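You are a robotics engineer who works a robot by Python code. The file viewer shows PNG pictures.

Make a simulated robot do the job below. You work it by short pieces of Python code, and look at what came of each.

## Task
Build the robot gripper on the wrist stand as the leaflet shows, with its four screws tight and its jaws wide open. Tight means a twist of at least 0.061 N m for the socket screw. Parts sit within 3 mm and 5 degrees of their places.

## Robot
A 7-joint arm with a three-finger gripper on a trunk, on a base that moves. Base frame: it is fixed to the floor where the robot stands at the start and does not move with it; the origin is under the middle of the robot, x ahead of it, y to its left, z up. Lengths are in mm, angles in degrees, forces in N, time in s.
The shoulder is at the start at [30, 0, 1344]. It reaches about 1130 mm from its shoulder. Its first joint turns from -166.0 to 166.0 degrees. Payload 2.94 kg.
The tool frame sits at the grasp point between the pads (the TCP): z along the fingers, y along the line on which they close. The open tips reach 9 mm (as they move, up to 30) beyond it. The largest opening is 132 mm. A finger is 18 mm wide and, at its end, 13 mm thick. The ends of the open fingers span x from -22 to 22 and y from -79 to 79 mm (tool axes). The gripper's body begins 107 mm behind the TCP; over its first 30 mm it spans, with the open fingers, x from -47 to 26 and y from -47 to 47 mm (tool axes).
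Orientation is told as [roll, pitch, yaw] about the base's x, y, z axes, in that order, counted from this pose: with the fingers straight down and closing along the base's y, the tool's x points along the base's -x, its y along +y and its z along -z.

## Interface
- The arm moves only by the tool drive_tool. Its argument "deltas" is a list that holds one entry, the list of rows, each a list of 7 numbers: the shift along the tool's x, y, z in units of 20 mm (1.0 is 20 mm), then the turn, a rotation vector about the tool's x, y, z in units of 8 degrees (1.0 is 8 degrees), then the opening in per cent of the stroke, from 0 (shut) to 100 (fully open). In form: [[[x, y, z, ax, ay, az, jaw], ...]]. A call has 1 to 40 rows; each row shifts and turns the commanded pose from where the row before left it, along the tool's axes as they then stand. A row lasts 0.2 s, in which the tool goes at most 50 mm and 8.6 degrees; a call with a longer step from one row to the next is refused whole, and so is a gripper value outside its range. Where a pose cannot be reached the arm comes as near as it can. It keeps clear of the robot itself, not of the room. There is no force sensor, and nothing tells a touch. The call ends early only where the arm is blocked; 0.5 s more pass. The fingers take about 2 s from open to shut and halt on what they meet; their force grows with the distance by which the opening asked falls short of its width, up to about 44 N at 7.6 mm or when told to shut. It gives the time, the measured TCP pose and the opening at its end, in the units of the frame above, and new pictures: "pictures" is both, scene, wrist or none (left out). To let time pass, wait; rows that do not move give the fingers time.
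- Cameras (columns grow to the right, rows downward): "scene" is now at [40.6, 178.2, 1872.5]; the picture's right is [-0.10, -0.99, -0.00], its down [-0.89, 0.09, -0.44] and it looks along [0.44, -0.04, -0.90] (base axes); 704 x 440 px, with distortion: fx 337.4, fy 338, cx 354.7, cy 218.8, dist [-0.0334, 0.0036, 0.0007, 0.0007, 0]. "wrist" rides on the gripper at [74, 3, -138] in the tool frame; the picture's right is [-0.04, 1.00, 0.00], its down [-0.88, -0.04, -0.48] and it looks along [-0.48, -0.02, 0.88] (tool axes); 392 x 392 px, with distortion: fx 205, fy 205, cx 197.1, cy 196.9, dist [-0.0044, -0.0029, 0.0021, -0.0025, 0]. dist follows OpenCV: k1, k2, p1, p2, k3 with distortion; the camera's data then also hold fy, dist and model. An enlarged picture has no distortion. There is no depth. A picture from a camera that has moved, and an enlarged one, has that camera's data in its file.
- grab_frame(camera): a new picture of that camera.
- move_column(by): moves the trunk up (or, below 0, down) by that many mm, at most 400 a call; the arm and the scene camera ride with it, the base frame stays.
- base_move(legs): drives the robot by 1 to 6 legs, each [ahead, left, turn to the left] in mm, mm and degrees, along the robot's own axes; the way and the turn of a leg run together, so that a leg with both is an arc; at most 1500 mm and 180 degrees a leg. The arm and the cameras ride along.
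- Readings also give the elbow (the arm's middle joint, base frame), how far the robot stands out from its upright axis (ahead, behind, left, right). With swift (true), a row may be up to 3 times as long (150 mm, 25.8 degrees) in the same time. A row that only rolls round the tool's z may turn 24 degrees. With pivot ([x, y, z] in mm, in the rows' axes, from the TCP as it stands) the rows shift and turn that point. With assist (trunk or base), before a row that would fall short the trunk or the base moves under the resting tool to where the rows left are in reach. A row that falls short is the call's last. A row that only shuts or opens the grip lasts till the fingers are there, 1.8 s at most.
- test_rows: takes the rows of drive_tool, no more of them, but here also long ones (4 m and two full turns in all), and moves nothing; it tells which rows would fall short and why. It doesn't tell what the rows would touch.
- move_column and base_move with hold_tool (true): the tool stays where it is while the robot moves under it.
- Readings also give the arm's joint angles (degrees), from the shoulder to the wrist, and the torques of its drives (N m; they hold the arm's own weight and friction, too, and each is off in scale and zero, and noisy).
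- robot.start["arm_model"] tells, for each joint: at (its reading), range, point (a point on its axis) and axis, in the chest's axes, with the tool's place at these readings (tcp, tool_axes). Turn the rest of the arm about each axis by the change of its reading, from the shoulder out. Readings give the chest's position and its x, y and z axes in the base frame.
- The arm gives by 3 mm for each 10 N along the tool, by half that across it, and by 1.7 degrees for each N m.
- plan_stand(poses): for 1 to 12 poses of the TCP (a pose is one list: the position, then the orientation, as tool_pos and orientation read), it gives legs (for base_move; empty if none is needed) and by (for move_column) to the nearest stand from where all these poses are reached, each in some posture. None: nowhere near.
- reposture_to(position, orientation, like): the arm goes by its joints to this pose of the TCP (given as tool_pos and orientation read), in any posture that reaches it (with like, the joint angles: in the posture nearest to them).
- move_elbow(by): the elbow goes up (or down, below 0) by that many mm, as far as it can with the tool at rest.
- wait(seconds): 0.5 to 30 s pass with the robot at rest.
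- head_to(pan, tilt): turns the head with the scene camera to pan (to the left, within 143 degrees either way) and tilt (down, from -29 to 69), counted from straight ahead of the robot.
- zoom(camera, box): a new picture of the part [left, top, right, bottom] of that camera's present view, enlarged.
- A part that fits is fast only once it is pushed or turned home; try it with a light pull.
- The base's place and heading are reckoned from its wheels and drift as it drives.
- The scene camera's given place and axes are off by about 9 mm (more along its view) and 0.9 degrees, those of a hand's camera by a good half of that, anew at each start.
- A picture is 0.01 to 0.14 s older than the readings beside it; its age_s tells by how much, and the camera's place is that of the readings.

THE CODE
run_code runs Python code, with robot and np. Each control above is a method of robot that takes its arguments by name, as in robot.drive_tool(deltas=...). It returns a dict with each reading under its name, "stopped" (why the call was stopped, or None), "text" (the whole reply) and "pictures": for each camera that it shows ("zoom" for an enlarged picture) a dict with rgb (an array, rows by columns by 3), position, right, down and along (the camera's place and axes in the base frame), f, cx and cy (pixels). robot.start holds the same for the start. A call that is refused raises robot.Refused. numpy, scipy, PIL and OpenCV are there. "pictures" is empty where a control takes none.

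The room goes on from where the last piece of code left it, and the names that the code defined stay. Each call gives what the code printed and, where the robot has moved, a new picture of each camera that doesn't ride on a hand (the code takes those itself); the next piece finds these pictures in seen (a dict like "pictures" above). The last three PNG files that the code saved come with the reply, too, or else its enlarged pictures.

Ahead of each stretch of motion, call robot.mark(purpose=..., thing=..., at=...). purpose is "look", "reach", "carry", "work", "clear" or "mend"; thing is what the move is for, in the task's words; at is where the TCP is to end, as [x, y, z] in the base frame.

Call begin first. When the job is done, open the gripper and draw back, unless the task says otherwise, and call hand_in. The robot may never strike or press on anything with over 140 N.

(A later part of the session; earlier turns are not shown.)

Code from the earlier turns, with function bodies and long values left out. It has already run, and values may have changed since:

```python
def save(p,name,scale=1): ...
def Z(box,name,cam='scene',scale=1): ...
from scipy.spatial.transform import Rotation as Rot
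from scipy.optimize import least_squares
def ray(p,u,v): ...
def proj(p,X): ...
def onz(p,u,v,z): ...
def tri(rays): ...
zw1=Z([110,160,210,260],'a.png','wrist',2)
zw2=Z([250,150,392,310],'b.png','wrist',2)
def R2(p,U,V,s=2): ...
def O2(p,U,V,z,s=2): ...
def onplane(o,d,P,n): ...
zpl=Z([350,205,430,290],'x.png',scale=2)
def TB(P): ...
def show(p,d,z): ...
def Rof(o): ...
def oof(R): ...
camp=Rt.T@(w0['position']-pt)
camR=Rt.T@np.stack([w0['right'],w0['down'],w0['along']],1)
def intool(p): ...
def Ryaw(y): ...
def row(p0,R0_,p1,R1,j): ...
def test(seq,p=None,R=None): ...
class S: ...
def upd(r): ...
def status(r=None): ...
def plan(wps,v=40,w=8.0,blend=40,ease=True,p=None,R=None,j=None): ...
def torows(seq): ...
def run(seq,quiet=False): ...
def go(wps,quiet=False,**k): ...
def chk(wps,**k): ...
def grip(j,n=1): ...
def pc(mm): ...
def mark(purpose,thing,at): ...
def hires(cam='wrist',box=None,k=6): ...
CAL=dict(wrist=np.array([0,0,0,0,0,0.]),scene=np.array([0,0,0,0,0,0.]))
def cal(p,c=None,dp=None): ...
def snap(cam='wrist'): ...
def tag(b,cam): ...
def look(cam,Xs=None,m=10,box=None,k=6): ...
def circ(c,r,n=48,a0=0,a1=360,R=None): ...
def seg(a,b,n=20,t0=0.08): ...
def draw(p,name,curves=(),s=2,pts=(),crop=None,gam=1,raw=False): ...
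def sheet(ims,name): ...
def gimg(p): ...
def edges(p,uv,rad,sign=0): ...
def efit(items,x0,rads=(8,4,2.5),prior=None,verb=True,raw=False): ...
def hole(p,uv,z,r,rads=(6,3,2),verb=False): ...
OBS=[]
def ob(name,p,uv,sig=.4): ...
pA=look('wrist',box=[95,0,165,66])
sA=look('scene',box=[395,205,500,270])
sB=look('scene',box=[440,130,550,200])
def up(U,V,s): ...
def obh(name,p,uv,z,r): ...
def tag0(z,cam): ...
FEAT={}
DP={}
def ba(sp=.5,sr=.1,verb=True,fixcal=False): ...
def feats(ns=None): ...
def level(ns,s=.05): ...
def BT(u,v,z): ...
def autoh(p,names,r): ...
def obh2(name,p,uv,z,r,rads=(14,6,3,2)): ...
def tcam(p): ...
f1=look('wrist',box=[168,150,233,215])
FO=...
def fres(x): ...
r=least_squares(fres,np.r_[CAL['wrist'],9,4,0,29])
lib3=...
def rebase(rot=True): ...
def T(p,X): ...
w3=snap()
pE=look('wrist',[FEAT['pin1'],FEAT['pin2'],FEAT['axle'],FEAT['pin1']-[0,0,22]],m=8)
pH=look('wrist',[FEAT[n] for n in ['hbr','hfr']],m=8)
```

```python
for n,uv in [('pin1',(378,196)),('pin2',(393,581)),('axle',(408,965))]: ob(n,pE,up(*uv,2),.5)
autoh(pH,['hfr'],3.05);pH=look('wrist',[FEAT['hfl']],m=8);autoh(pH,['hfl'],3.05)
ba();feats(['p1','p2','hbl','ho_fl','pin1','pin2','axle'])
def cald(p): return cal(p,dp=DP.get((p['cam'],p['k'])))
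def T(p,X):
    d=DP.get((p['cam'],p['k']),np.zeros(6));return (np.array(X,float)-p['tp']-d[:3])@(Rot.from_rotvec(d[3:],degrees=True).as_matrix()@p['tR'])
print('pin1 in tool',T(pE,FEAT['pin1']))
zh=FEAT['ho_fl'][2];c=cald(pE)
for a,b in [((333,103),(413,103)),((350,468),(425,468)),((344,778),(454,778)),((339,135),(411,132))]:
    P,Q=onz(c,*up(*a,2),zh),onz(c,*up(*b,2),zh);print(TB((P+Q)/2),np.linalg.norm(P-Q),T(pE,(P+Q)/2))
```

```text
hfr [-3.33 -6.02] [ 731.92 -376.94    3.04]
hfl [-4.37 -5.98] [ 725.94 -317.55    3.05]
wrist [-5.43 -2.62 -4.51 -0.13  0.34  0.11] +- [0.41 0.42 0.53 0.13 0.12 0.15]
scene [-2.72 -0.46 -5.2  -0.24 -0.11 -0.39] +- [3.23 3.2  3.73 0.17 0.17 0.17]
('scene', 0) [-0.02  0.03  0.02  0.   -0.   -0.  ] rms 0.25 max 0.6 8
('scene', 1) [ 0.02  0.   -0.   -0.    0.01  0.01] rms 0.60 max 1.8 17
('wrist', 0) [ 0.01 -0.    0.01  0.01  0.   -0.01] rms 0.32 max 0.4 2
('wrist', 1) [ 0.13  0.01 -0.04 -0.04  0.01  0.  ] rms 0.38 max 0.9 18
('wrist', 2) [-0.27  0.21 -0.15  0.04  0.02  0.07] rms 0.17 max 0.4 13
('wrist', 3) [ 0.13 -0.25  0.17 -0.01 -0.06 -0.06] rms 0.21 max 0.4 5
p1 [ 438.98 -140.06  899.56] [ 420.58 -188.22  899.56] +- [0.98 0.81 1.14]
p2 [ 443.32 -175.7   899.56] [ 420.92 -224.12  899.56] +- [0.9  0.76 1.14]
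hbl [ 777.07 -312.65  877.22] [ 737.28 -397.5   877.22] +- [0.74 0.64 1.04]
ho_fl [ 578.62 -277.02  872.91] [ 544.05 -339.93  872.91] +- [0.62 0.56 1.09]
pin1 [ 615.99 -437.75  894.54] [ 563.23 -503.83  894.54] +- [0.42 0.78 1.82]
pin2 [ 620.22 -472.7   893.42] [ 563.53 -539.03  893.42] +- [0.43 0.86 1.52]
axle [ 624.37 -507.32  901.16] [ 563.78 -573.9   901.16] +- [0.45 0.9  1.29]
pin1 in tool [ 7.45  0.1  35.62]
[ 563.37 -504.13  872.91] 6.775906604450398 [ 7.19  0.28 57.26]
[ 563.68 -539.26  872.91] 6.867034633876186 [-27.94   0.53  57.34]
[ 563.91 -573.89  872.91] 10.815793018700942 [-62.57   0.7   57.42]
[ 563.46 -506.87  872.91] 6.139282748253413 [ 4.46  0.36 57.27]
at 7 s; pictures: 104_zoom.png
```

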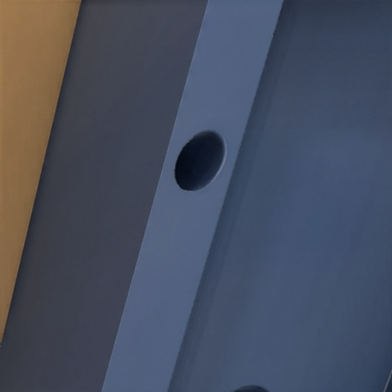

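```python
def rel(d): return S.p+S.R@np.array(d,float)
go([(rel([0.8,0.2,19]),None,None)],v=15,quiet=True)
grip(pc(2))
g1=look('wrist',box=[168,140,233,205]);draw(g1,'a.png',s=2.5);print(g1['tp']-S.p,oof(g1['tR']))
```

```text
t 9.1 pos [ 618.6 -443.2  910.8] d [ 1.55  0.64 -0.2 ] ori [-0.3, -0.1, -83.5] cmd [  0.    0.  -83.6] w 5.4 stop None 
  J [37.1, 58.4, 21.7, 56.9, -0.2, 42.6, 46.4] T [-0.8, -37.7, -24.52, -10.91, 0.03, -0.06, 0.04]
[ 0.11  0.09 -0.42] [ -0.15  -0.09 -83.42]
at 9 s; pictures: scene, a.png
```

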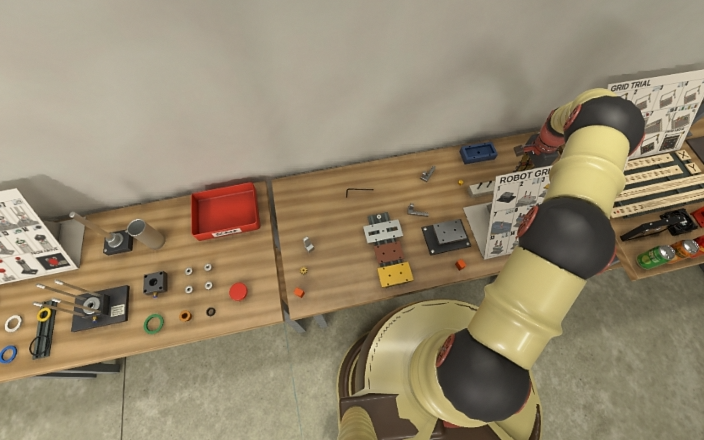

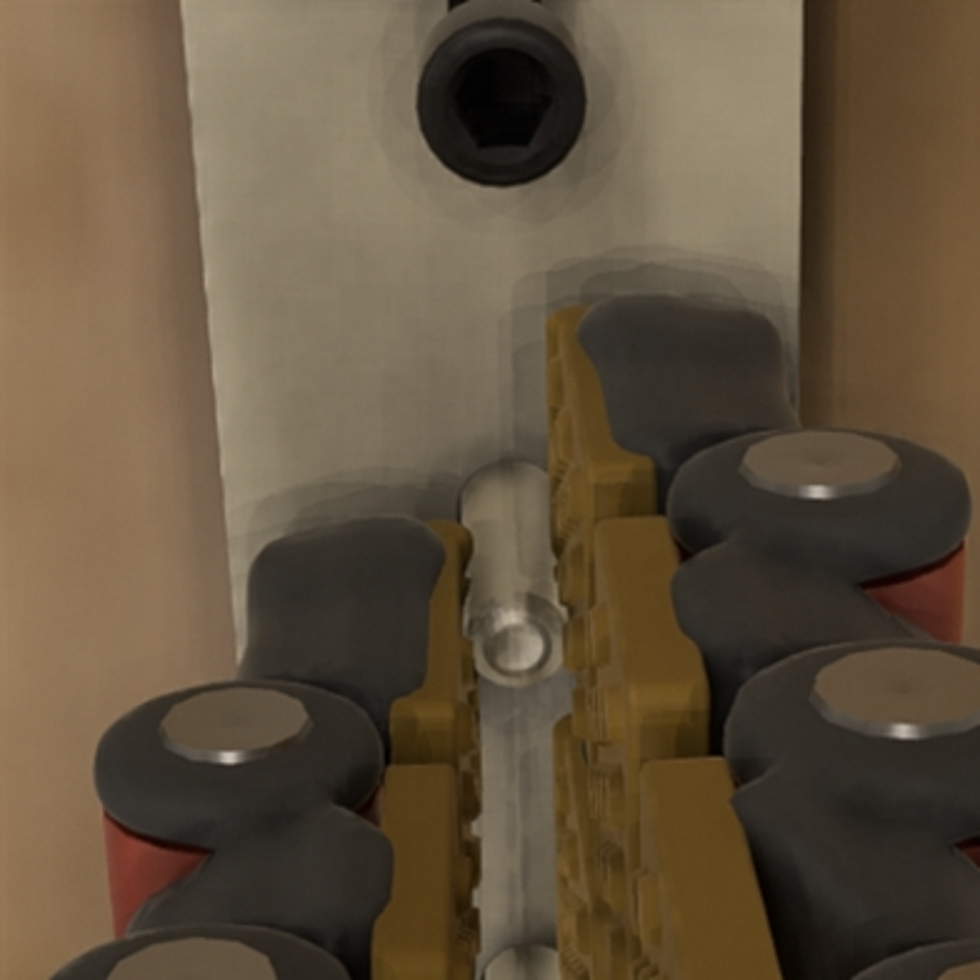

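```python
X,e=tri([ray(cald(sB),*up(533,433,1.5)),ray(cald(pA),*up(260,758,2))]);print('leaflet corner',TB(X),e)
print(TB(onz(cald(sA),*up(855,526,1.5),851)))
P1=(FEAT['p1']).copy();P2=FEAT['p2'].copy()
tgt=P1+[0,0,75]-Ryaw(-83.6)@[6.4,0,0]
mark('carry','dowel pin',P1+[0,0,38])
go([(S.p+[0,0,25],None,None,12),(S.p+[0,0,85],None,None),(BT(563,-190,1000),None,None),(BT(421,-190,1000),None,None),(tgt,None,None)],blend=70)
w=snap();print(w['tp']-S.p,oof(w['tR']))
g2=look('wrist',box=[168,125,233,190]);s2=look('scene',[P1,rel([6,0,20])],m=10)
draw(g2,'a.png',s=2.5);draw(s2,'b.png',s=2)
```

```text
leaflet corner [ 470.12 -298.53 1111.92] [np.float64(0.578884621792504), np.float64(0.5788846217924167)]
[ 321.01 -300.89  851.  ]
t 13.0 pos [ 440.4 -146.5  974.7] d [ 0.71 -0.08  0.14] ori [-0.3, -0.1, -83.5] cmd [  0.    0.  -83.6] w 5.4 stop None 
  J [19.7, 17.4, 42.8, 104.6, -0.6, 15.1, 64.3] T [-0.55, -22.47, -18.03, -5.13, -0.07, -0.14, 0.08]
[-0.47  0.47 -1.29] [ -0.29  -0.15 -83.5 ]
at 13 s; pictures: scene, a.png, b.png
```

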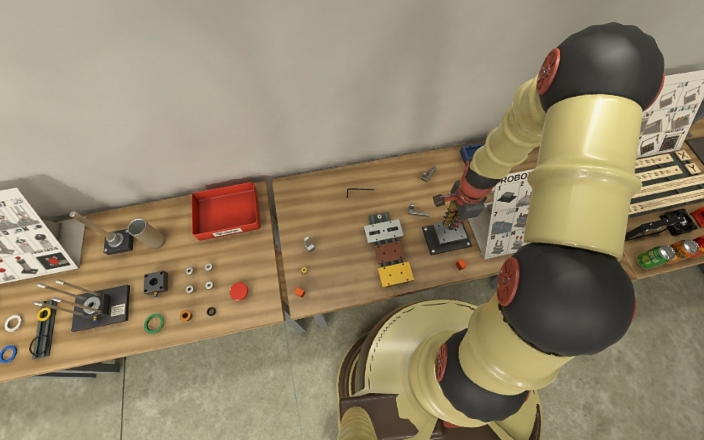

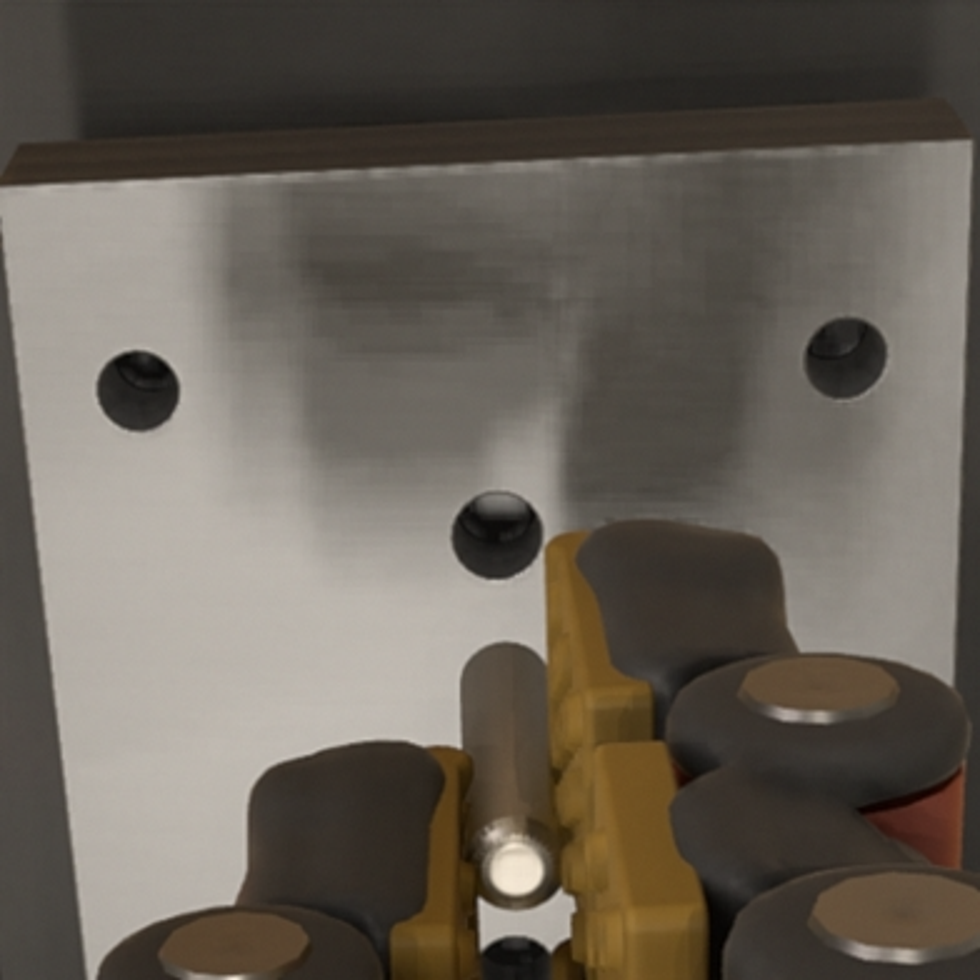

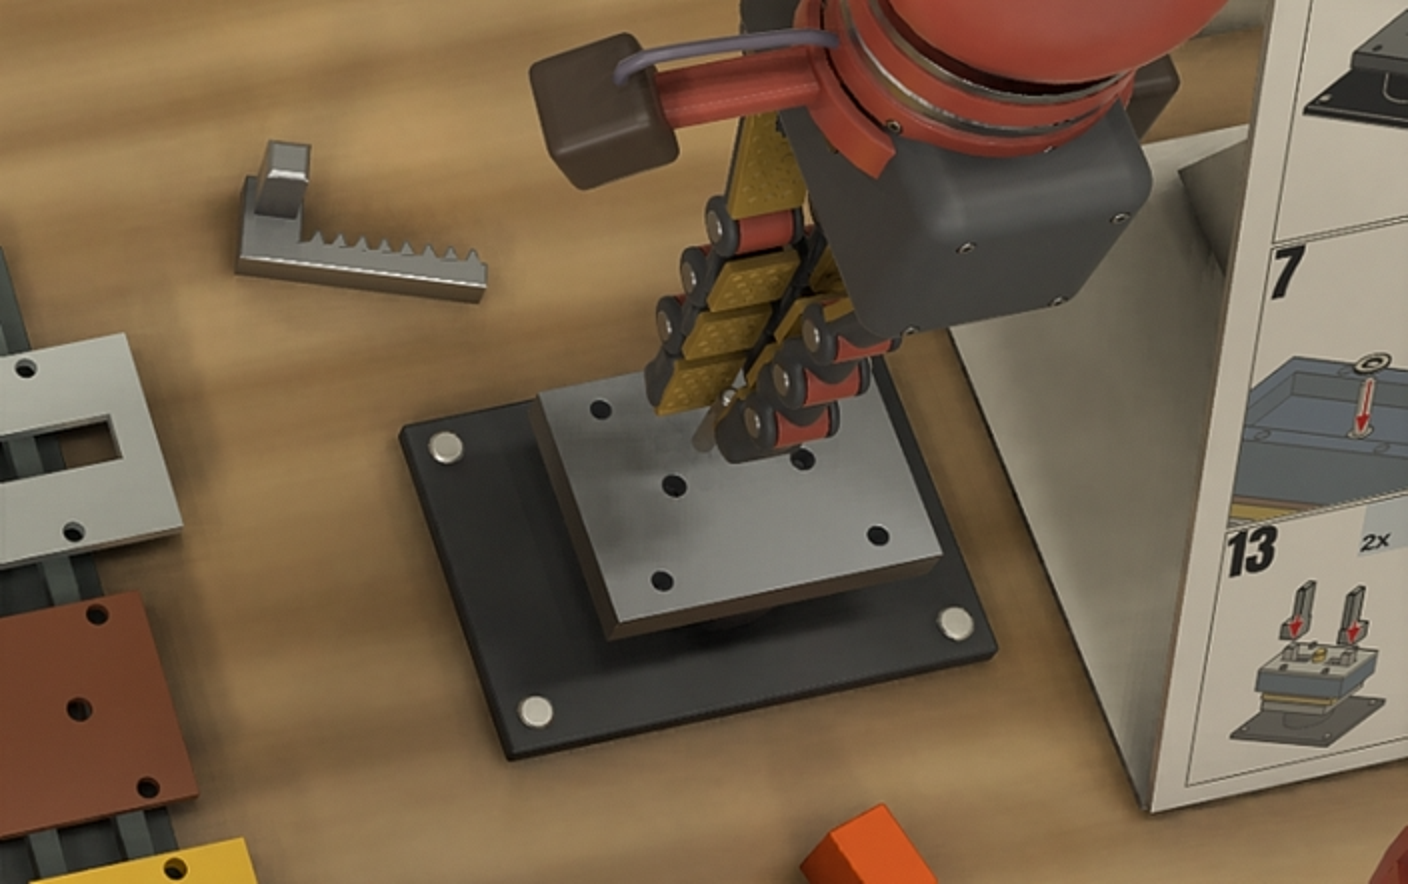

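```python
autoh(g2,['p1'],3.25);autoh(g2,['s1','s4'],2.8);autoh(s2,['p1','p2'],3.25);autoh(s2,['s1','s3','s4'],2.8)
ob('pintop4',g2,up(516,868,2.5));ob('pintop4',s2,up(729,397,2),.5)
ba();feats(['p1','p2','s1','s2','s3','s4','pintop4'])
print(T(g2,FEAT['pintop4']),T(g2,FEAT['p1']))
def cylsil(c,A,B,r,n=16,t0=0.05,t1=0.95):
    a=(B-A)/np.linalg.norm(B-A);d=(A+B)/2-c['position'];m=np.cross(a,d);m/=np.linalg.norm(m)
    t=np.linspace(t0,t1,n)[:,None];L=A+t*(B-A);return [L+r*m,L-r*m]
sheet([draw(g2,None,crop=(160,240,250,380),s=6),draw(s2,None,crop=(325,180,385,260),s=10)],'a.png')
```

```text
p1 [-3.19 -1.72] [ 438.37 -139.77    3.33]
s1 [-3.66 -1.52] [ 461.96 -124.98    2.89]
s4 [-3.02 -1.81] [ 411.97 -130.98    2.91]
p1 [6.01 0.74] [ 438.26 -143.14    0.  ]
p2 [5.52 2.72] [ 441.49 -178.27    0.  ]
s1 [-1.87 -4.81] [ 465.52 -124.78    0.  ]
s3 [-2.61 -4.96] [ 422.61 -189.91    0.  ]
s4 [-0.2   0.01] [ 412.52 -131.16    2.8 ]
wrist [-5.6  -2.88 -4.51 -0.21  0.4   0.06] +- [0.41 0.4  0.53 0.12 0.12 0.1 ]
scene [-2.73  0.07 -7.17 -0.26 -0.13 -0.44] +- [2.64 2.78 2.84 0.15 0.15 0.12]
('scene', 0) [-0.02  0.04  0.01 -0.    0.    0.01] rms 0.33 max 0.7 8
('scene', 1) [-0.    0.02 -0.02 -0.01  0.01  0.02] rms 0.61 max 1.7 17
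('scene', 6) [ 0.01 -0.03  0.04  0.   -0.   -0.02] rms 11.01 max 20.8 6
('wrist', 0) [-0.03  0.02 -0.03  0.02  0.01 -0.01] rms 0.32 max 0.5 2
('wrist', 1) [-0.04  0.15 -0.14 -0.03  0.02  0.  ] rms 0.45 max 1.2 18
('wrist', 2) [-0.25  0.18 -0.23  0.04  0.02  0.07] rms 0.17 max 0.4 13
('wrist', 3) [ 0.23 -0.44  0.05 -0.01 -0.04 -0.06] rms 0.20 max 0.4 5
('wrist', 6) [ 0.11  0.02  0.34 -0.03 -0.01  0.02] rms 0.39 max 0.7 4
p1 [ 438.53 -140.28  898.74] [ 420.12 -188.39  898.74] +- [0.5  0.52 0.87]
p2 [ 442.87 -176.02  898.75] [ 420.43 -224.39  898.75] +- [0.47 0.52 0.87]
s1 [ 462.28 -125.31  898.76] [ 445.39 -176.17  898.76] +- [0.51 0.5  0.87]
s2 [ 469.51 -184.78  898.76] [ 445.93 -236.08  898.76] +- [0.45 0.5  0.87]
s3 [ 419.38 -190.9   898.76] [ 395.43 -236.56  898.76] +- [0.48 0.53 0.87]
s4 [ 412.02 -131.45  898.75] [ 394.75 -176.66  898.75] +- [0.52 0.53 0.87]
pintop4 [ 438.63 -140.97  955.09] [ 420.13 -189.09  955.09] +- [0.47 0.68 1.29]
[ 5.06 -0.05 18.49] [ 5.94  0.22 74.84]
at 13 s; pictures: a.png
```

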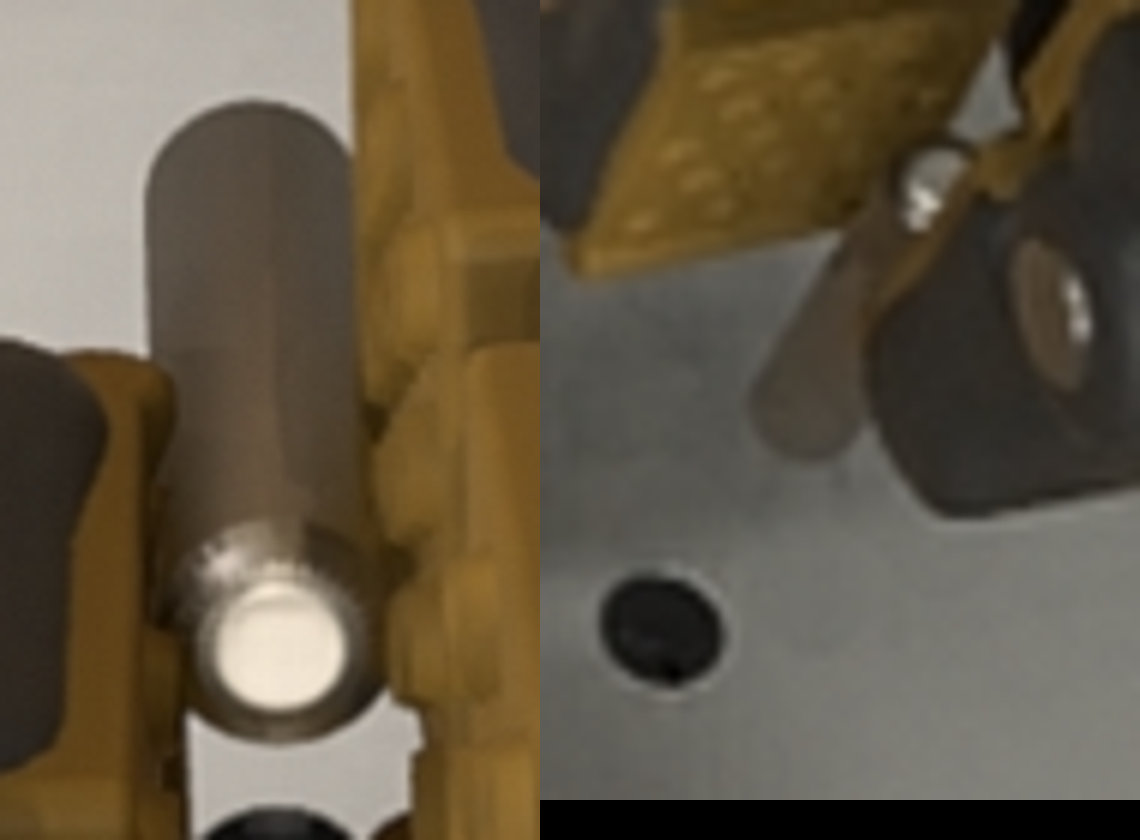

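```python
def drop(f): OBS[:]=[o for o in OBS if not f(o)]
def obh2(name,p,uv,z,r,rads=None,rec=True):
    c=cal(p);X=onz(c,*uv,z);rp=r*p['f']/((X-c['position'])@c['along']);rads=rads or (min(.6*rp,12),min(.4*rp,5),2.5,2)
    u,x=hole(p,uv,z,r,rads)
    if abs(x[2]-r)>.35: print('BAD',name,x);return
    if rec: ob(name,p,u,.3)
    print(name,u-uv,x);return u
def autoh(p,names,r):
    for n in names: obh2(n,p,proj(cald(p),FEAT[n])[0],FEAT[n][2],r)
drop(lambda o:o[1]['cam']=='scene' and o[1]['k']==6)
autoh(s2,['p1','p2'],3.25);autoh(s2,['s1','s3','s4'],2.8)
ob('pintop4',s2,up(930-540,183,10)+[325,180],.5)
ob('pinbot4',s2,up(808-540,405,10)+[325,180],.5);ob('pinbot4',g2,up(251,203,6)+[160,240],.5)
ba();feats(['p1','p2','s1','s2','s3','s4','pintop4','pinbot4'])
print(T(g2,FEAT['pintop4']),T(g2,FEAT['pinbot4']),T(g2,FEAT['p1']))
```

```text
p1 [0.12 0.03] [ 438.55 -140.24    3.17]
p2 [0.07 0.04] [ 442.89 -175.95    3.16]
s1 [0.16 0.08] [ 462.25 -125.28    2.79]
s3 [0.16 0.21] [ 419.31 -190.87    2.8 ]
s4 [0.11 0.04] [ 412.02 -131.42    2.8 ]
wrist [-5.52 -2.75 -4.51 -0.17  0.37  0.06] +- [0.41 0.4  0.53 0.12 0.12 0.1 ]
scene [-2.53 -0.22 -6.89 -0.27 -0.14 -0.43] +- [2.61 2.73 2.79 0.15 0.15 0.12]
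('scene', 0) [-0.02  0.04  0.01  0.    0.    0.  ] rms 0.25 max 0.7 8
('scene', 1) [-0.    0.02 -0.02 -0.    0.01  0.02] rms 0.60 max 1.7 17
('scene', 6) [ 0.01 -0.03  0.03  0.   -0.   -0.01] rms 0.67 max 1.8 7
('wrist', 0) [-0.03  0.02 -0.02  0.02  0.01 -0.01] rms 0.33 max 0.5 2
('wrist', 1) [ 0.04  0.1  -0.01 -0.03  0.02  0.  ] rms 0.38 max 0.9 18
('wrist', 2) [-0.28  0.22 -0.2   0.04  0.02  0.08] rms 0.17 max 0.4 13
('wrist', 3) [ 0.15 -0.33  0.06 -0.01 -0.04 -0.06] rms 0.20 max 0.4 5
('wrist', 6) [ 0.12 -0.04  0.14 -0.03 -0.01  0.01] rms 0.20 max 0.4 5
p1 [ 438.54 -140.11  899.08] [ 420.14 -188.22  899.08] +- [0.49 0.51 0.86]
p2 [ 442.9  -175.81  899.08] [ 420.49 -224.19  899.08] +- [0.47 0.51 0.86]
s1 [ 462.18 -125.23  899.09] [ 445.3  -176.08  899.09] +- [0.51 0.49 0.86]
s2 [ 469.48 -184.62  899.08] [ 445.91 -235.92  899.08] +- [0.45 0.49 0.86]
s3 [ 419.28 -190.77  899.09] [ 395.34 -236.41  899.09] +- [0.47 0.52 0.86]
s4 [ 412.05 -131.32  899.08] [ 394.8  -176.53  899.08] +- [0.52 0.52 0.86]
pintop4 [ 438.55 -140.34  956.4 ] [ 420.12 -188.46  956.4 ] +- [0.47 0.67 1.26]
pinbot4 [ 438.49 -140.37  928.16] [ 420.07 -188.48  928.16] +- [0.48 0.61 1.21]
[ 5.76 -0.07 16.99] [ 5.83  0.01 45.23] [ 6.17  0.23 74.31]
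at 13 s; pictures: none, as the robot has not moved
```

```python
def down(p,d):
    """move by d given in the tool axes of picture p"""
    return S.p+p['tR']@np.array(d,float)
def obs_pose():
    w=snap();print('act-cmd',w['tp']-S.p,oof(w['tR']));return w
go([(down(g2,[.34,.22,22]),None,None,20),(down(g2,[.34,.22,36]),None,None,5)],blend=0)
g3=look('wrist',box=[168,125,233,190]);obs_pose();s3=look('scene',[P1],m=10)
sheet([draw(g3,None,s=2),draw(s3,None,crop=(250,120,450,320),s=4)],'a.png')
```

```text
t 14.4 pos [ 440.2 -147.   940.1] d [ 0.5  -0.83  1.54] ori [0.3, -0.2, -83.4] cmd [  0.    0.  -83.6] w 5.4 stop None 
  J [19.7, 21.5, 44.6, 102.0, 0.0, 11.4, 63.7] T [-0.16, -20.41, -16.03, -3.82, 0.04, 0.08, 0.01]
act-cmd [-0.09  1.17  0.23] [  0.18  -0.11 -83.37]
at 14 s; pictures: scene, a.png
```

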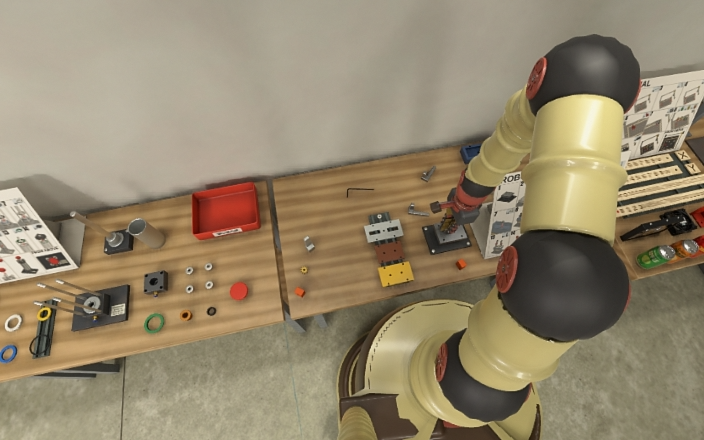

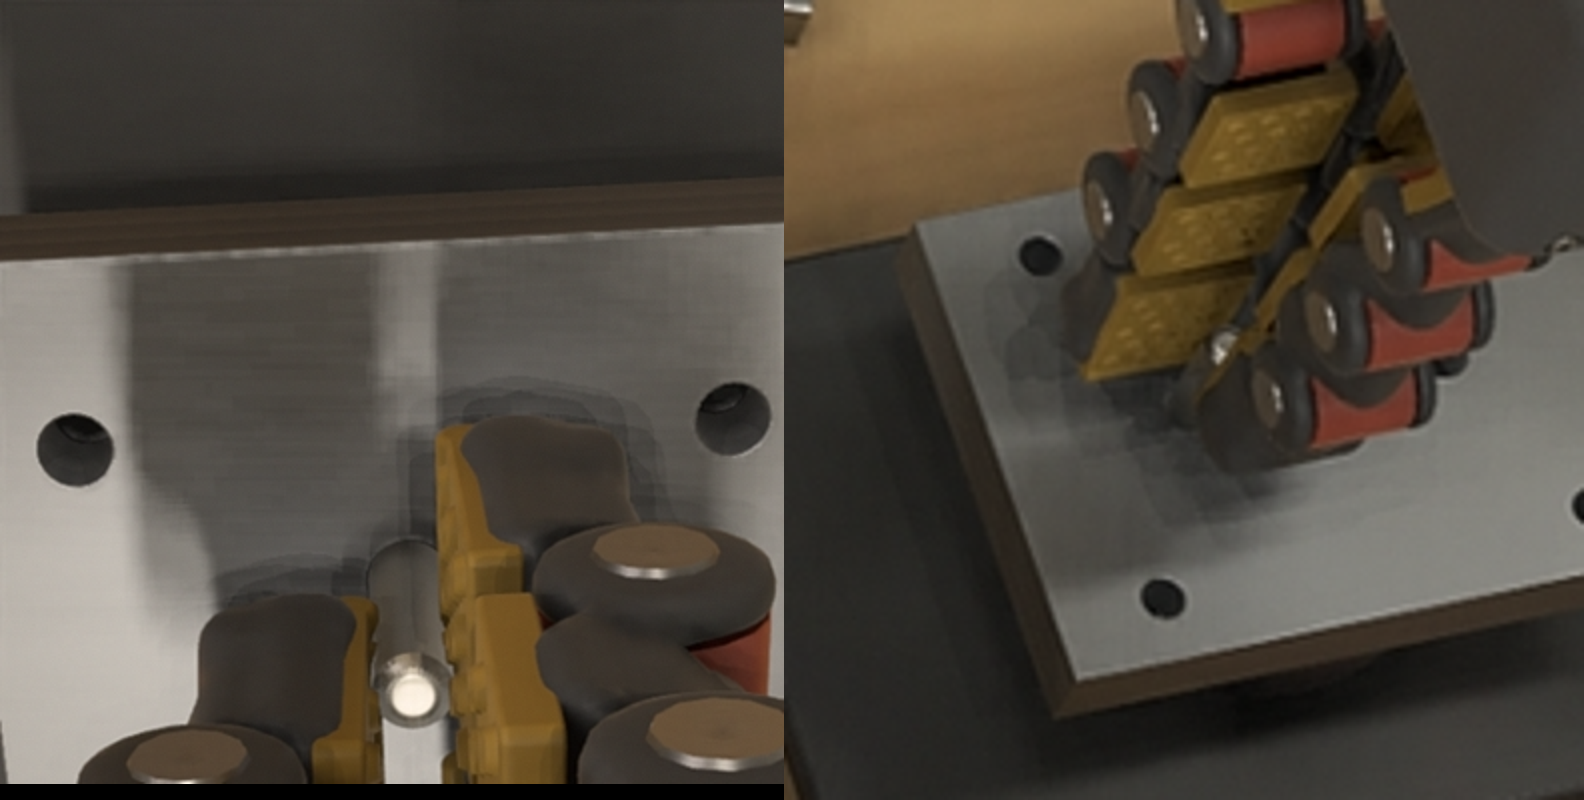

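```python
def loc(p,pts,verb=True,srot=.08):
    """pts: list of (X,r) horizontal circles; finds the true tool pose of picture p"""
    uvs=[]
    for X,r in pts:
        c=cal(p);uv=proj(c,X)[0];rp=r*p['f']/((X-c['position'])@c['along'])
        u,x=hole(p,uv,X[2],r,(min(.7*rp,14),min(.4*rp,6),2.5,2))
        if abs(x[2]-r)<.3: uvs.append((X,u))
        else: print('bad hole',X,x)
    def res(d): c=cal(p,dp=d);return np.r_[np.concatenate([(proj(c,X)[0]-u)/.2 for X,u in uvs]),d[:3]/1.,d[3:]/srot]
    r=least_squares(res,np.zeros(6));DP[(p['cam'],p['k'])]=r.x
    if verb: print('loc dp',r.x,'res',np.abs(r.fun[:-6]).max()*.2,'true-cmd',p['tp']+r.x[:3]-p['cmd'][0],'true',p['tp']+r.x[:3])
    return r.x
SH=[(FEAT['s1'],2.85),(FEAT['s4'],2.85)]
loc(g3,SH);print(T(g3,FEAT['p1']))
mark('work','dowel pin',S.p-[0,0,6])
go([(S.p-[0,0,6.5],None,None,3)])
g4=look('wrist',box=[168,125,233,190]);loc(g4,SH);print(T(g4,FEAT['p1']));draw(g4,'a.png',s=2)
```

```text
loc dp [-0.81 -0.52 -0.4  -0.   -0.01 -0.04] res 0.04787922674125866 true-cmd [-0.9   0.65 -0.17] true [ 438.8  -145.52  938.38]
[ 5.48  0.23 39.29]
t 15.6 pos [ 440.7 -147.1  940. ] d [ 1.   -0.93  7.94] ori [0.2, 0.0, -83.4] cmd [  0.    0.  -83.6] w 5.4 stop None 
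  J [19.7, 21.9, 44.4, 101.5, 0.3, 12.0, 63.3] T [-1.28, -15.39, -12.77, -4.43, 0.14, -1.15, 0.0]
loc dp [-1.65  0.45  0.3   0.    0.   -0.01] res 0.017394717642105206 true-cmd [-0.38  0.57  6.13] true [ 439.32 -145.6   938.19]
[ 5.56 -0.13 39.1 ]
at 16 s; pictures: scene, a.png
```

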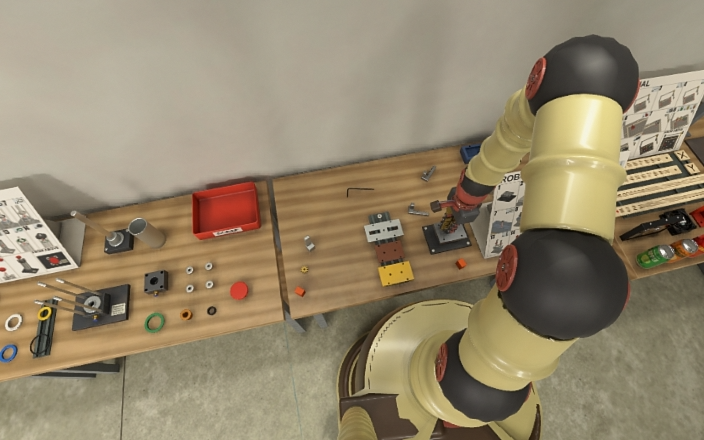

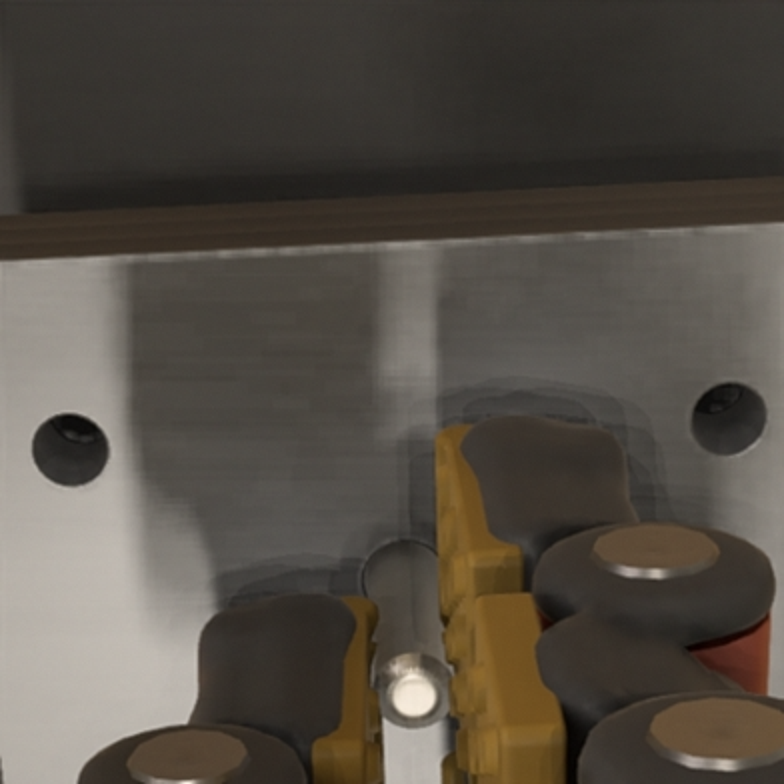

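```python
def crop_at(p,X,half,s,curves=(),gam=1):
    c=cald(p);u,v=proj(c,X)[0];return draw(c,None,curves,s=s,crop=(int(u-half),int(v-half),int(u+half),int(v+half)),gam=gam,raw=True)
ims=[]
for p,n,h,s in [(g2,'p1',28,8),(pA,'p2',22,10),(g2,'s4',28,8)]:
    ims.append(crop_at(p,FEAT[n],h,s,[circ(FEAT[n]-[0,0,8],3.25,24),circ(FEAT[n]-[0,0,12],3.25,24)],gam=.5))
sheet(ims,'a.png')
```

```text
at 16 s; pictures: a.png
```

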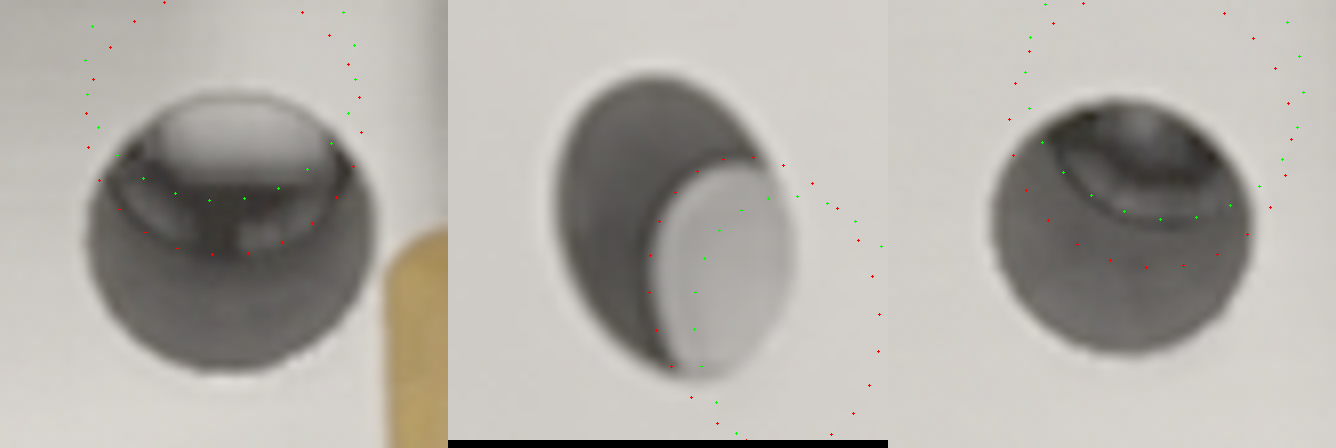

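```python
ins1=S.p+[0,0,6.3]
print(S.log[3][0],S.log[4][0])
mark('clear','dowel pin',ins1+[0,0,60])
run([(ins1,S.R,S.j),(ins1,S.R,pc(16))],quiet=True)
gp2=S.log[4][0]+BT(.2,-35.1,0)
mark('reach','dowel pin',gp2)
go([(ins1+[0,0,60],None,None),(BT(563,-195,1000),None,None),(np.r_[gp2[:2],985],None,None),(gp2+[0,0,20],None,None,25)],blend=70)
h2=look('wrist',[FEAT['pin2'],FEAT['axle'],FEAT['pin1']-[0,0,22]],m=8);draw(h2,'a.png',[circ(FEAT[n],1.8) for n in ['pin2','axle']],s=1.5);obs_pose()
s4=look('scene',[P1],m=10);draw(s4,'b.png',crop=(200,100,500,350),s=3)
```

```text
[ 617.05 -443.84  911.  ] [ 617.05 -443.84  911.  ]
t 21.8 pos [ 622.1 -480.6  931.4] d [ 0.93 -1.9   0.4 ] ori [0.0, 0.0, -83.4] cmd [  0.    0.  -83.6] w 16.0 stop None 
  J [39.1, 60.1, 20.1, 52.1, 0.1, 47.3, 44.2] T [-0.98, -38.33, -25.16, -11.33, 0.01, 0.01, 0.06]
act-cmd [ 0.87 -0.57 -1.07] [ -0.08   0.1  -83.45]
at 22 s; pictures: scene, a.png, b.png
```

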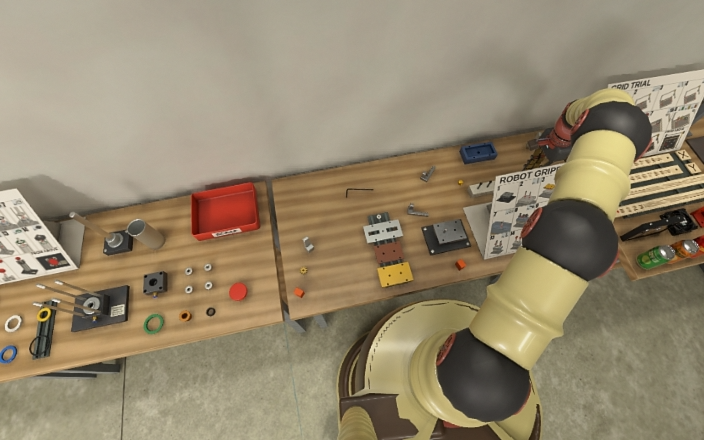

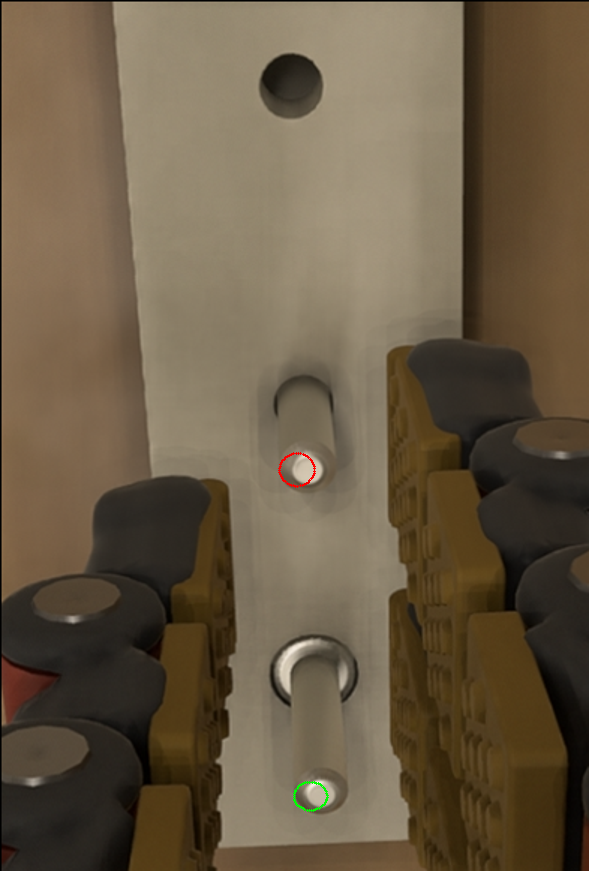

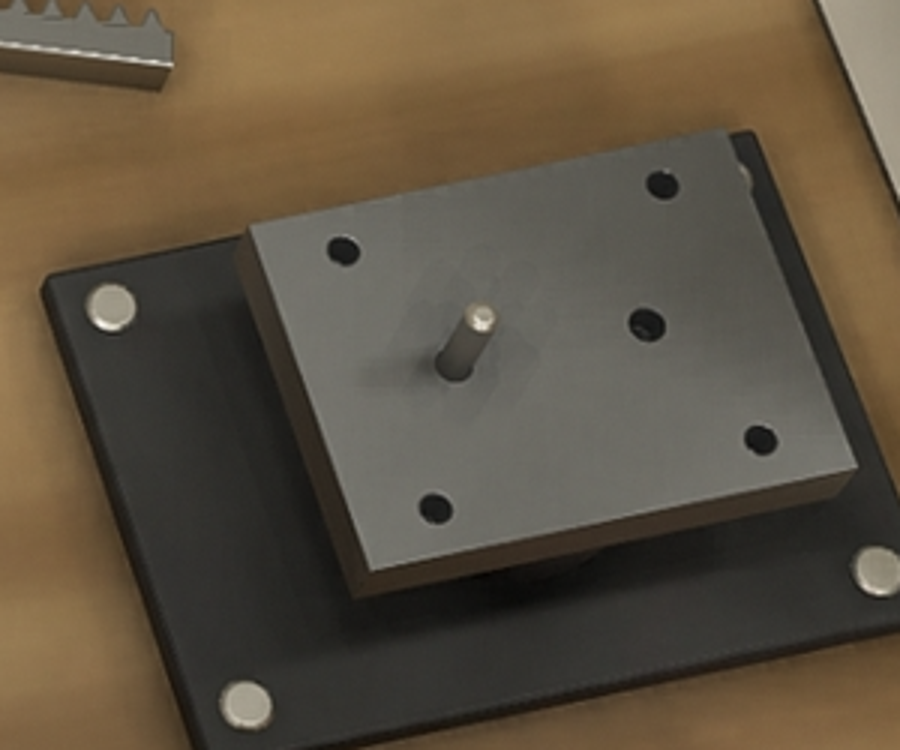

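```python
def tz(p,uv,z): return onz(tcam(p),*uv,z)
a=tz(h2,up(305,468,1.5),37.2);b=tz(h2,up(303.5,402,1.5),58.3);e=tz(h2,up(291,86,1.5),58.3);print(a,b,e)
print('prev',tz(pE,up(378,196,2),36.2),tz(pE,up(373,103,2),57.3))
d=[6.2,0,17.2]
go([(down(h2,np.r_[(a[:2]+b[:2])/2-d[:2],8]),None,None),(down(h2,np.r_[(a[:2]+b[:2])/2-d[:2],20]),None,None)],v=15,blend=3,quiet=True)
grip(pc(2));gp2=S.p.copy()
tgt=ins1+(FEAT['p2']-FEAT['p1'])+[0,0,14]
mark('carry','dowel pin',tgt-[0,0,14])
go([(S.p+[0,0,25],None,None,12),(S.p+[0,0,85],None,None),(BT(563,-200,1000),None,None),(BT(421,-225,1000),None,None),(tgt+[0,0,15],None,None),(tgt,None,None,15)],blend=70)
g5=look('wrist',box=[168,125,233,190]);s5=look('scene',[P2],m=10);obs_pose()
sheet([draw(g5,None,s=2),draw(s5,None,crop=(250,120,450,320),s=4)],'a.png')
```

```text
[ 6.5  -0.15 37.2 ] [ 6.02  0.23 58.3 ] [40.84 -0.05 58.3 ]
prev [ 7.19  0.11 36.2 ] [ 7.15  0.27 57.3 ]
t 24.1 pos [ 622.2 -478.8  910.3] d [ 1.03 -0.19 -0.7 ] ori [-0.1, 0.1, -83.4] cmd [  0.    0.  -83.6] w 5.3 stop None 
  J [39.1, 62.4, 20.1, 50.7, 0.1, 46.6, 44.3] T [-0.64, -39.03, -25.08, -11.53, 0.02, -0.07, 0.02]
t 28.9 pos [ 444.1 -182.3  951. ] d [ 0.03 -0.43 -1.36] ori [-0.1, 0.1, -83.4] cmd [  0.    0.  -83.6] w 5.3 stop None 
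  J [24.0, 21.7, 44.4, 99.3, 0.3, 14.5, 59.1] T [-0.64, -23.47, -18.63, -5.56, 0.03, -0.05, 0.06]
act-cmd [-0.54 -0.91 -1.13] [ -0.18   0.11 -83.42]
at 29 s; pictures: scene, a.png
```

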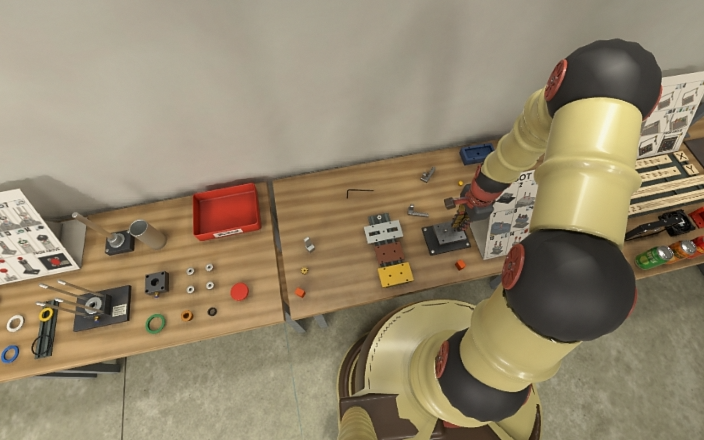

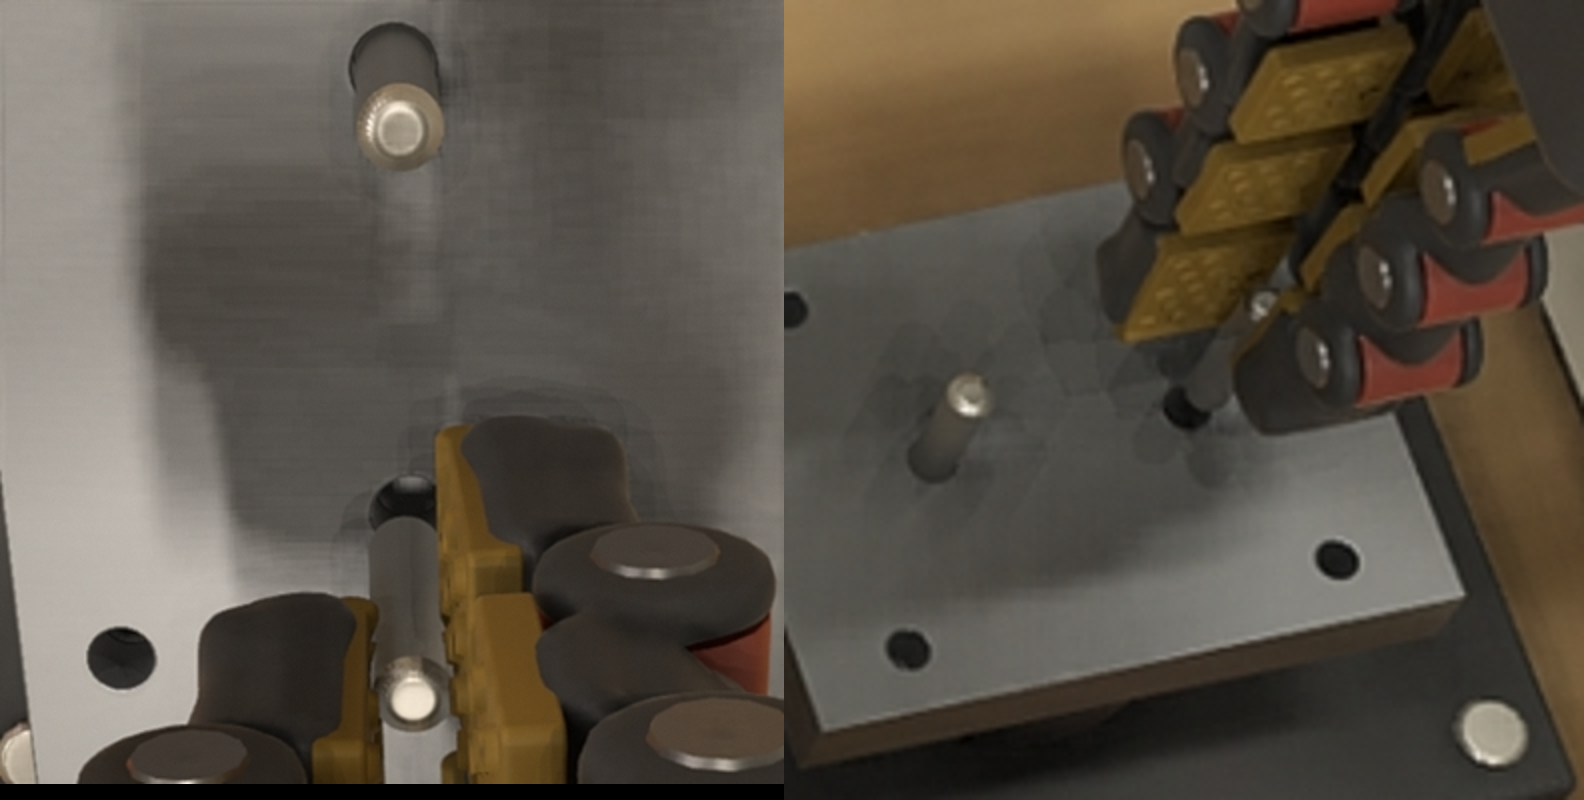

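```python
u3=obh2('s3',g5,up(121,657,2),FEAT['s3'][2],2.85,rec=False)
p1u=up(394,66,2)
def solvez(p,pairs):
    best=min(np.arange(40,70,.05),key=lambda z:abs(np.linalg.norm(tz(p,pairs[0][0],z)-tz(p,pairs[1][0],z))-np.linalg.norm(pairs[0][1]-pairs[1][1])));return best
zz=solvez(g5,[(u3,FEAT['s3']),(p1u,FEAT['p1'])]);print(zz,tz(g5,p1u,zz),tz(g5,u3,zz))
H=tz(g5,up(404,509,2),zz);pb=tz(g5,np.array([201.6,273.4+1.7]),45.2);print(H,pb,tz(g5,up(414,699,2),17))
dd=np.r_[(H-pb)[:2],0];print(dd)
assert np.abs(dd).max()<1.5
go([(down(g5,dd+[0,0,2]),None,None,5),(down(g5,dd+[0,0,zz-47+8]),None,None,5)],blend=0,quiet=True)
ins2=S.p.copy();mark('work','dowel pin',ins2)
go([(S.p-[0,0,5],None,None,3)])
g6=look('wrist',box=[168,125,233,190]);draw(g6,'a.png',s=2);loc(g6,[(FEAT['s3'],2.85)])
```

```text
s3 [-0.01  0.51] [ 419.74 -191.41    2.92]
51.54999999999934 [42.45  0.55 51.55] [ -5.66 -24.39  51.55]
[ 6.79  0.26 51.55] [ 5.58  0.03 45.2 ] [ 5.36  0.01 17.  ]
[1.21 0.23 0.  ]
t 30.9 pos [ 444.3 -180.8  936.9] d [ 0.19 -0.17  2.09] ori [-0.1, 0.1, -83.4] cmd [  0.    0.  -83.6] w 5.3 stop None 
  J [23.7, 23.5, 44.9, 98.0, 0.1, 13.5, 59.5] T [-2.0, -18.78, -14.88, -4.55, 0.26, -0.58, 0.0]
loc dp [-0.5   0.43 -0.17  0.    0.   -0.  ] res 0.0031740707914309496 true-cmd [-0.36 -0.81  1.93] true [ 443.76 -181.43  936.74]
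at 31 s; pictures: scene, a.png
```

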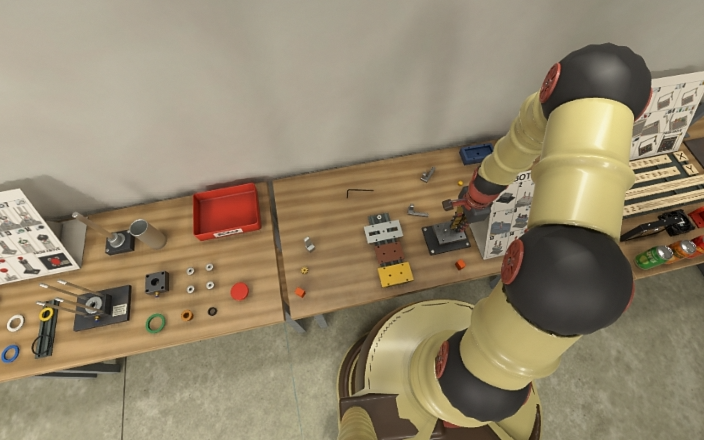

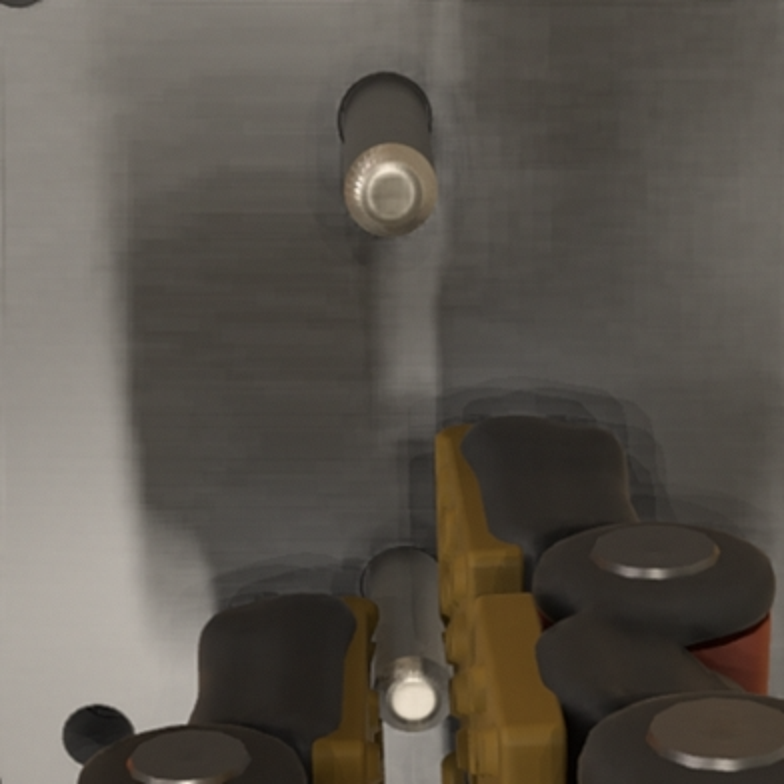

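```python
def frame(x):
    R=Rot.from_euler('z',x[3],degrees=True).as_matrix();return lambda P:np.array(P,float)@R.T+x[:3]
SX,SY=25.28,29.93
def rect(a,b,z=0,n=14): 
    C=[(a,b,z),(-a,b,z),(-a,-b,z),(a,-b,z)];return [seg(C[i],C[(i+1)%4],n) for i in range(4)]
def m_holes(r=3.0,z=0): return [circ([i*SX,j*SY,z],r,28) for i in(1,-1) for j in(1,-1)]
def m_pins(r=3.5,z=0): return [circ([0,j*18,z],r,28) for j in(1,-1)]
sp_=cald(tag0(zpl,'scene'))
PL={}
for nm,pix,mod in [('yellow',[(638,649),(830,607),(878,768),(681,811)],m_holes()+m_pins()),('gasket',[(576,425),(763,386),(807,537),(617,577)],m_holes()+m_pins()),('cover',[(519,209),(701,172),(742,314),(557,352)],m_holes()+[circ([0,0,0],3.3)])]:
    def res(x): return (proj(sp_,frame(x)([[SX,SY,0],[SX,-SY,0],[-SX,-SY,0],[-SX,SY,0]]))-[up(*q,2) for q in pix]).ravel()
    x=least_squares(res,[400,30,865,7]).x
    x=efit([(sp_,lambda x:[frame(x)(C) for C in mod])],x,(2,1.5),raw=True);PL[nm]=x;print(nm,x,TB(x[:3]))
C0=np.mean([FEAT[n] for n in ['s1','s2','s3','s4']],0);d=FEAT['s1']+FEAT['s4']-FEAT['s2']-FEAT['s3'];YS=np.degrees(np.arctan2(-d[0],d[1]));print(C0,YS,(FEAT['p1']+FEAT['p2'])/2)
```

```text
fit [327.19  29.31 867.19   6.99] n 168 med px 0.15
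yellow [327.19  29.31 867.19   6.99] [328.41  -7.43 867.19]
fit [401.54  38.46 863.27   7.  ] n 168 med px 0.14
gasket [401.54  38.46 863.27   7.  ] [403.32  -6.64 863.27]
fit [475.89  47.59 864.56   7.  ] n 160 med px 0.14
cover [475.89  47.59 864.56   7.  ] [478.23  -5.87 864.56]
[ 440.75 -157.98  899.09] 6.964542682730575 [ 440.72 -157.96  899.08]
at 31 s; pictures: none, as the robot has not moved
```

```python
up2=S.p+[0,0,3.3]
mark('clear','dowel pin',up2+[0,0,30])
run([(up2,S.R,S.j),(up2,S.R,pc(16))],quiet=True)
YC=6.83
Y=PL['yellow'];mark('reach','yellow plate',Y[:3]+[0,0,12])
go([(up2+[0,0,30],None,None,20),(up2+[-30,70,45],-50,None),(Y[:3]+[0,0,75],YC,pc(112)),(Y[:3]+[0,0,38],YC,pc(112),20)],blend=40)
y1=look('wrist',box=[110,110,300,225],k=4);obs_pose()
m_yel=m_holes()+m_pins()
draw(y1,'a.png',[frame(Y)(C) for C in m_yel+rect(30,50)],s=1.6)
```

```text
t 36.5 pos [327.   28.6 904.3] d [-0.19 -0.71 -0.89] ori [-0.2, -0.1, 6.8] cmd [0.   0.   6.83] w 111.5 stop None 
  J [-5.5, 4.3, 71.2, 103.3, -11.1, 1.0, 9.7] T [-1.06, -15.4, -15.79, -2.14, 0.07, -0.01, 0.05]
act-cmd [-0.99 -0.02 -2.7 ] [-0.29 -0.02  6.81]
at 36 s; pictures: scene, a.png
```

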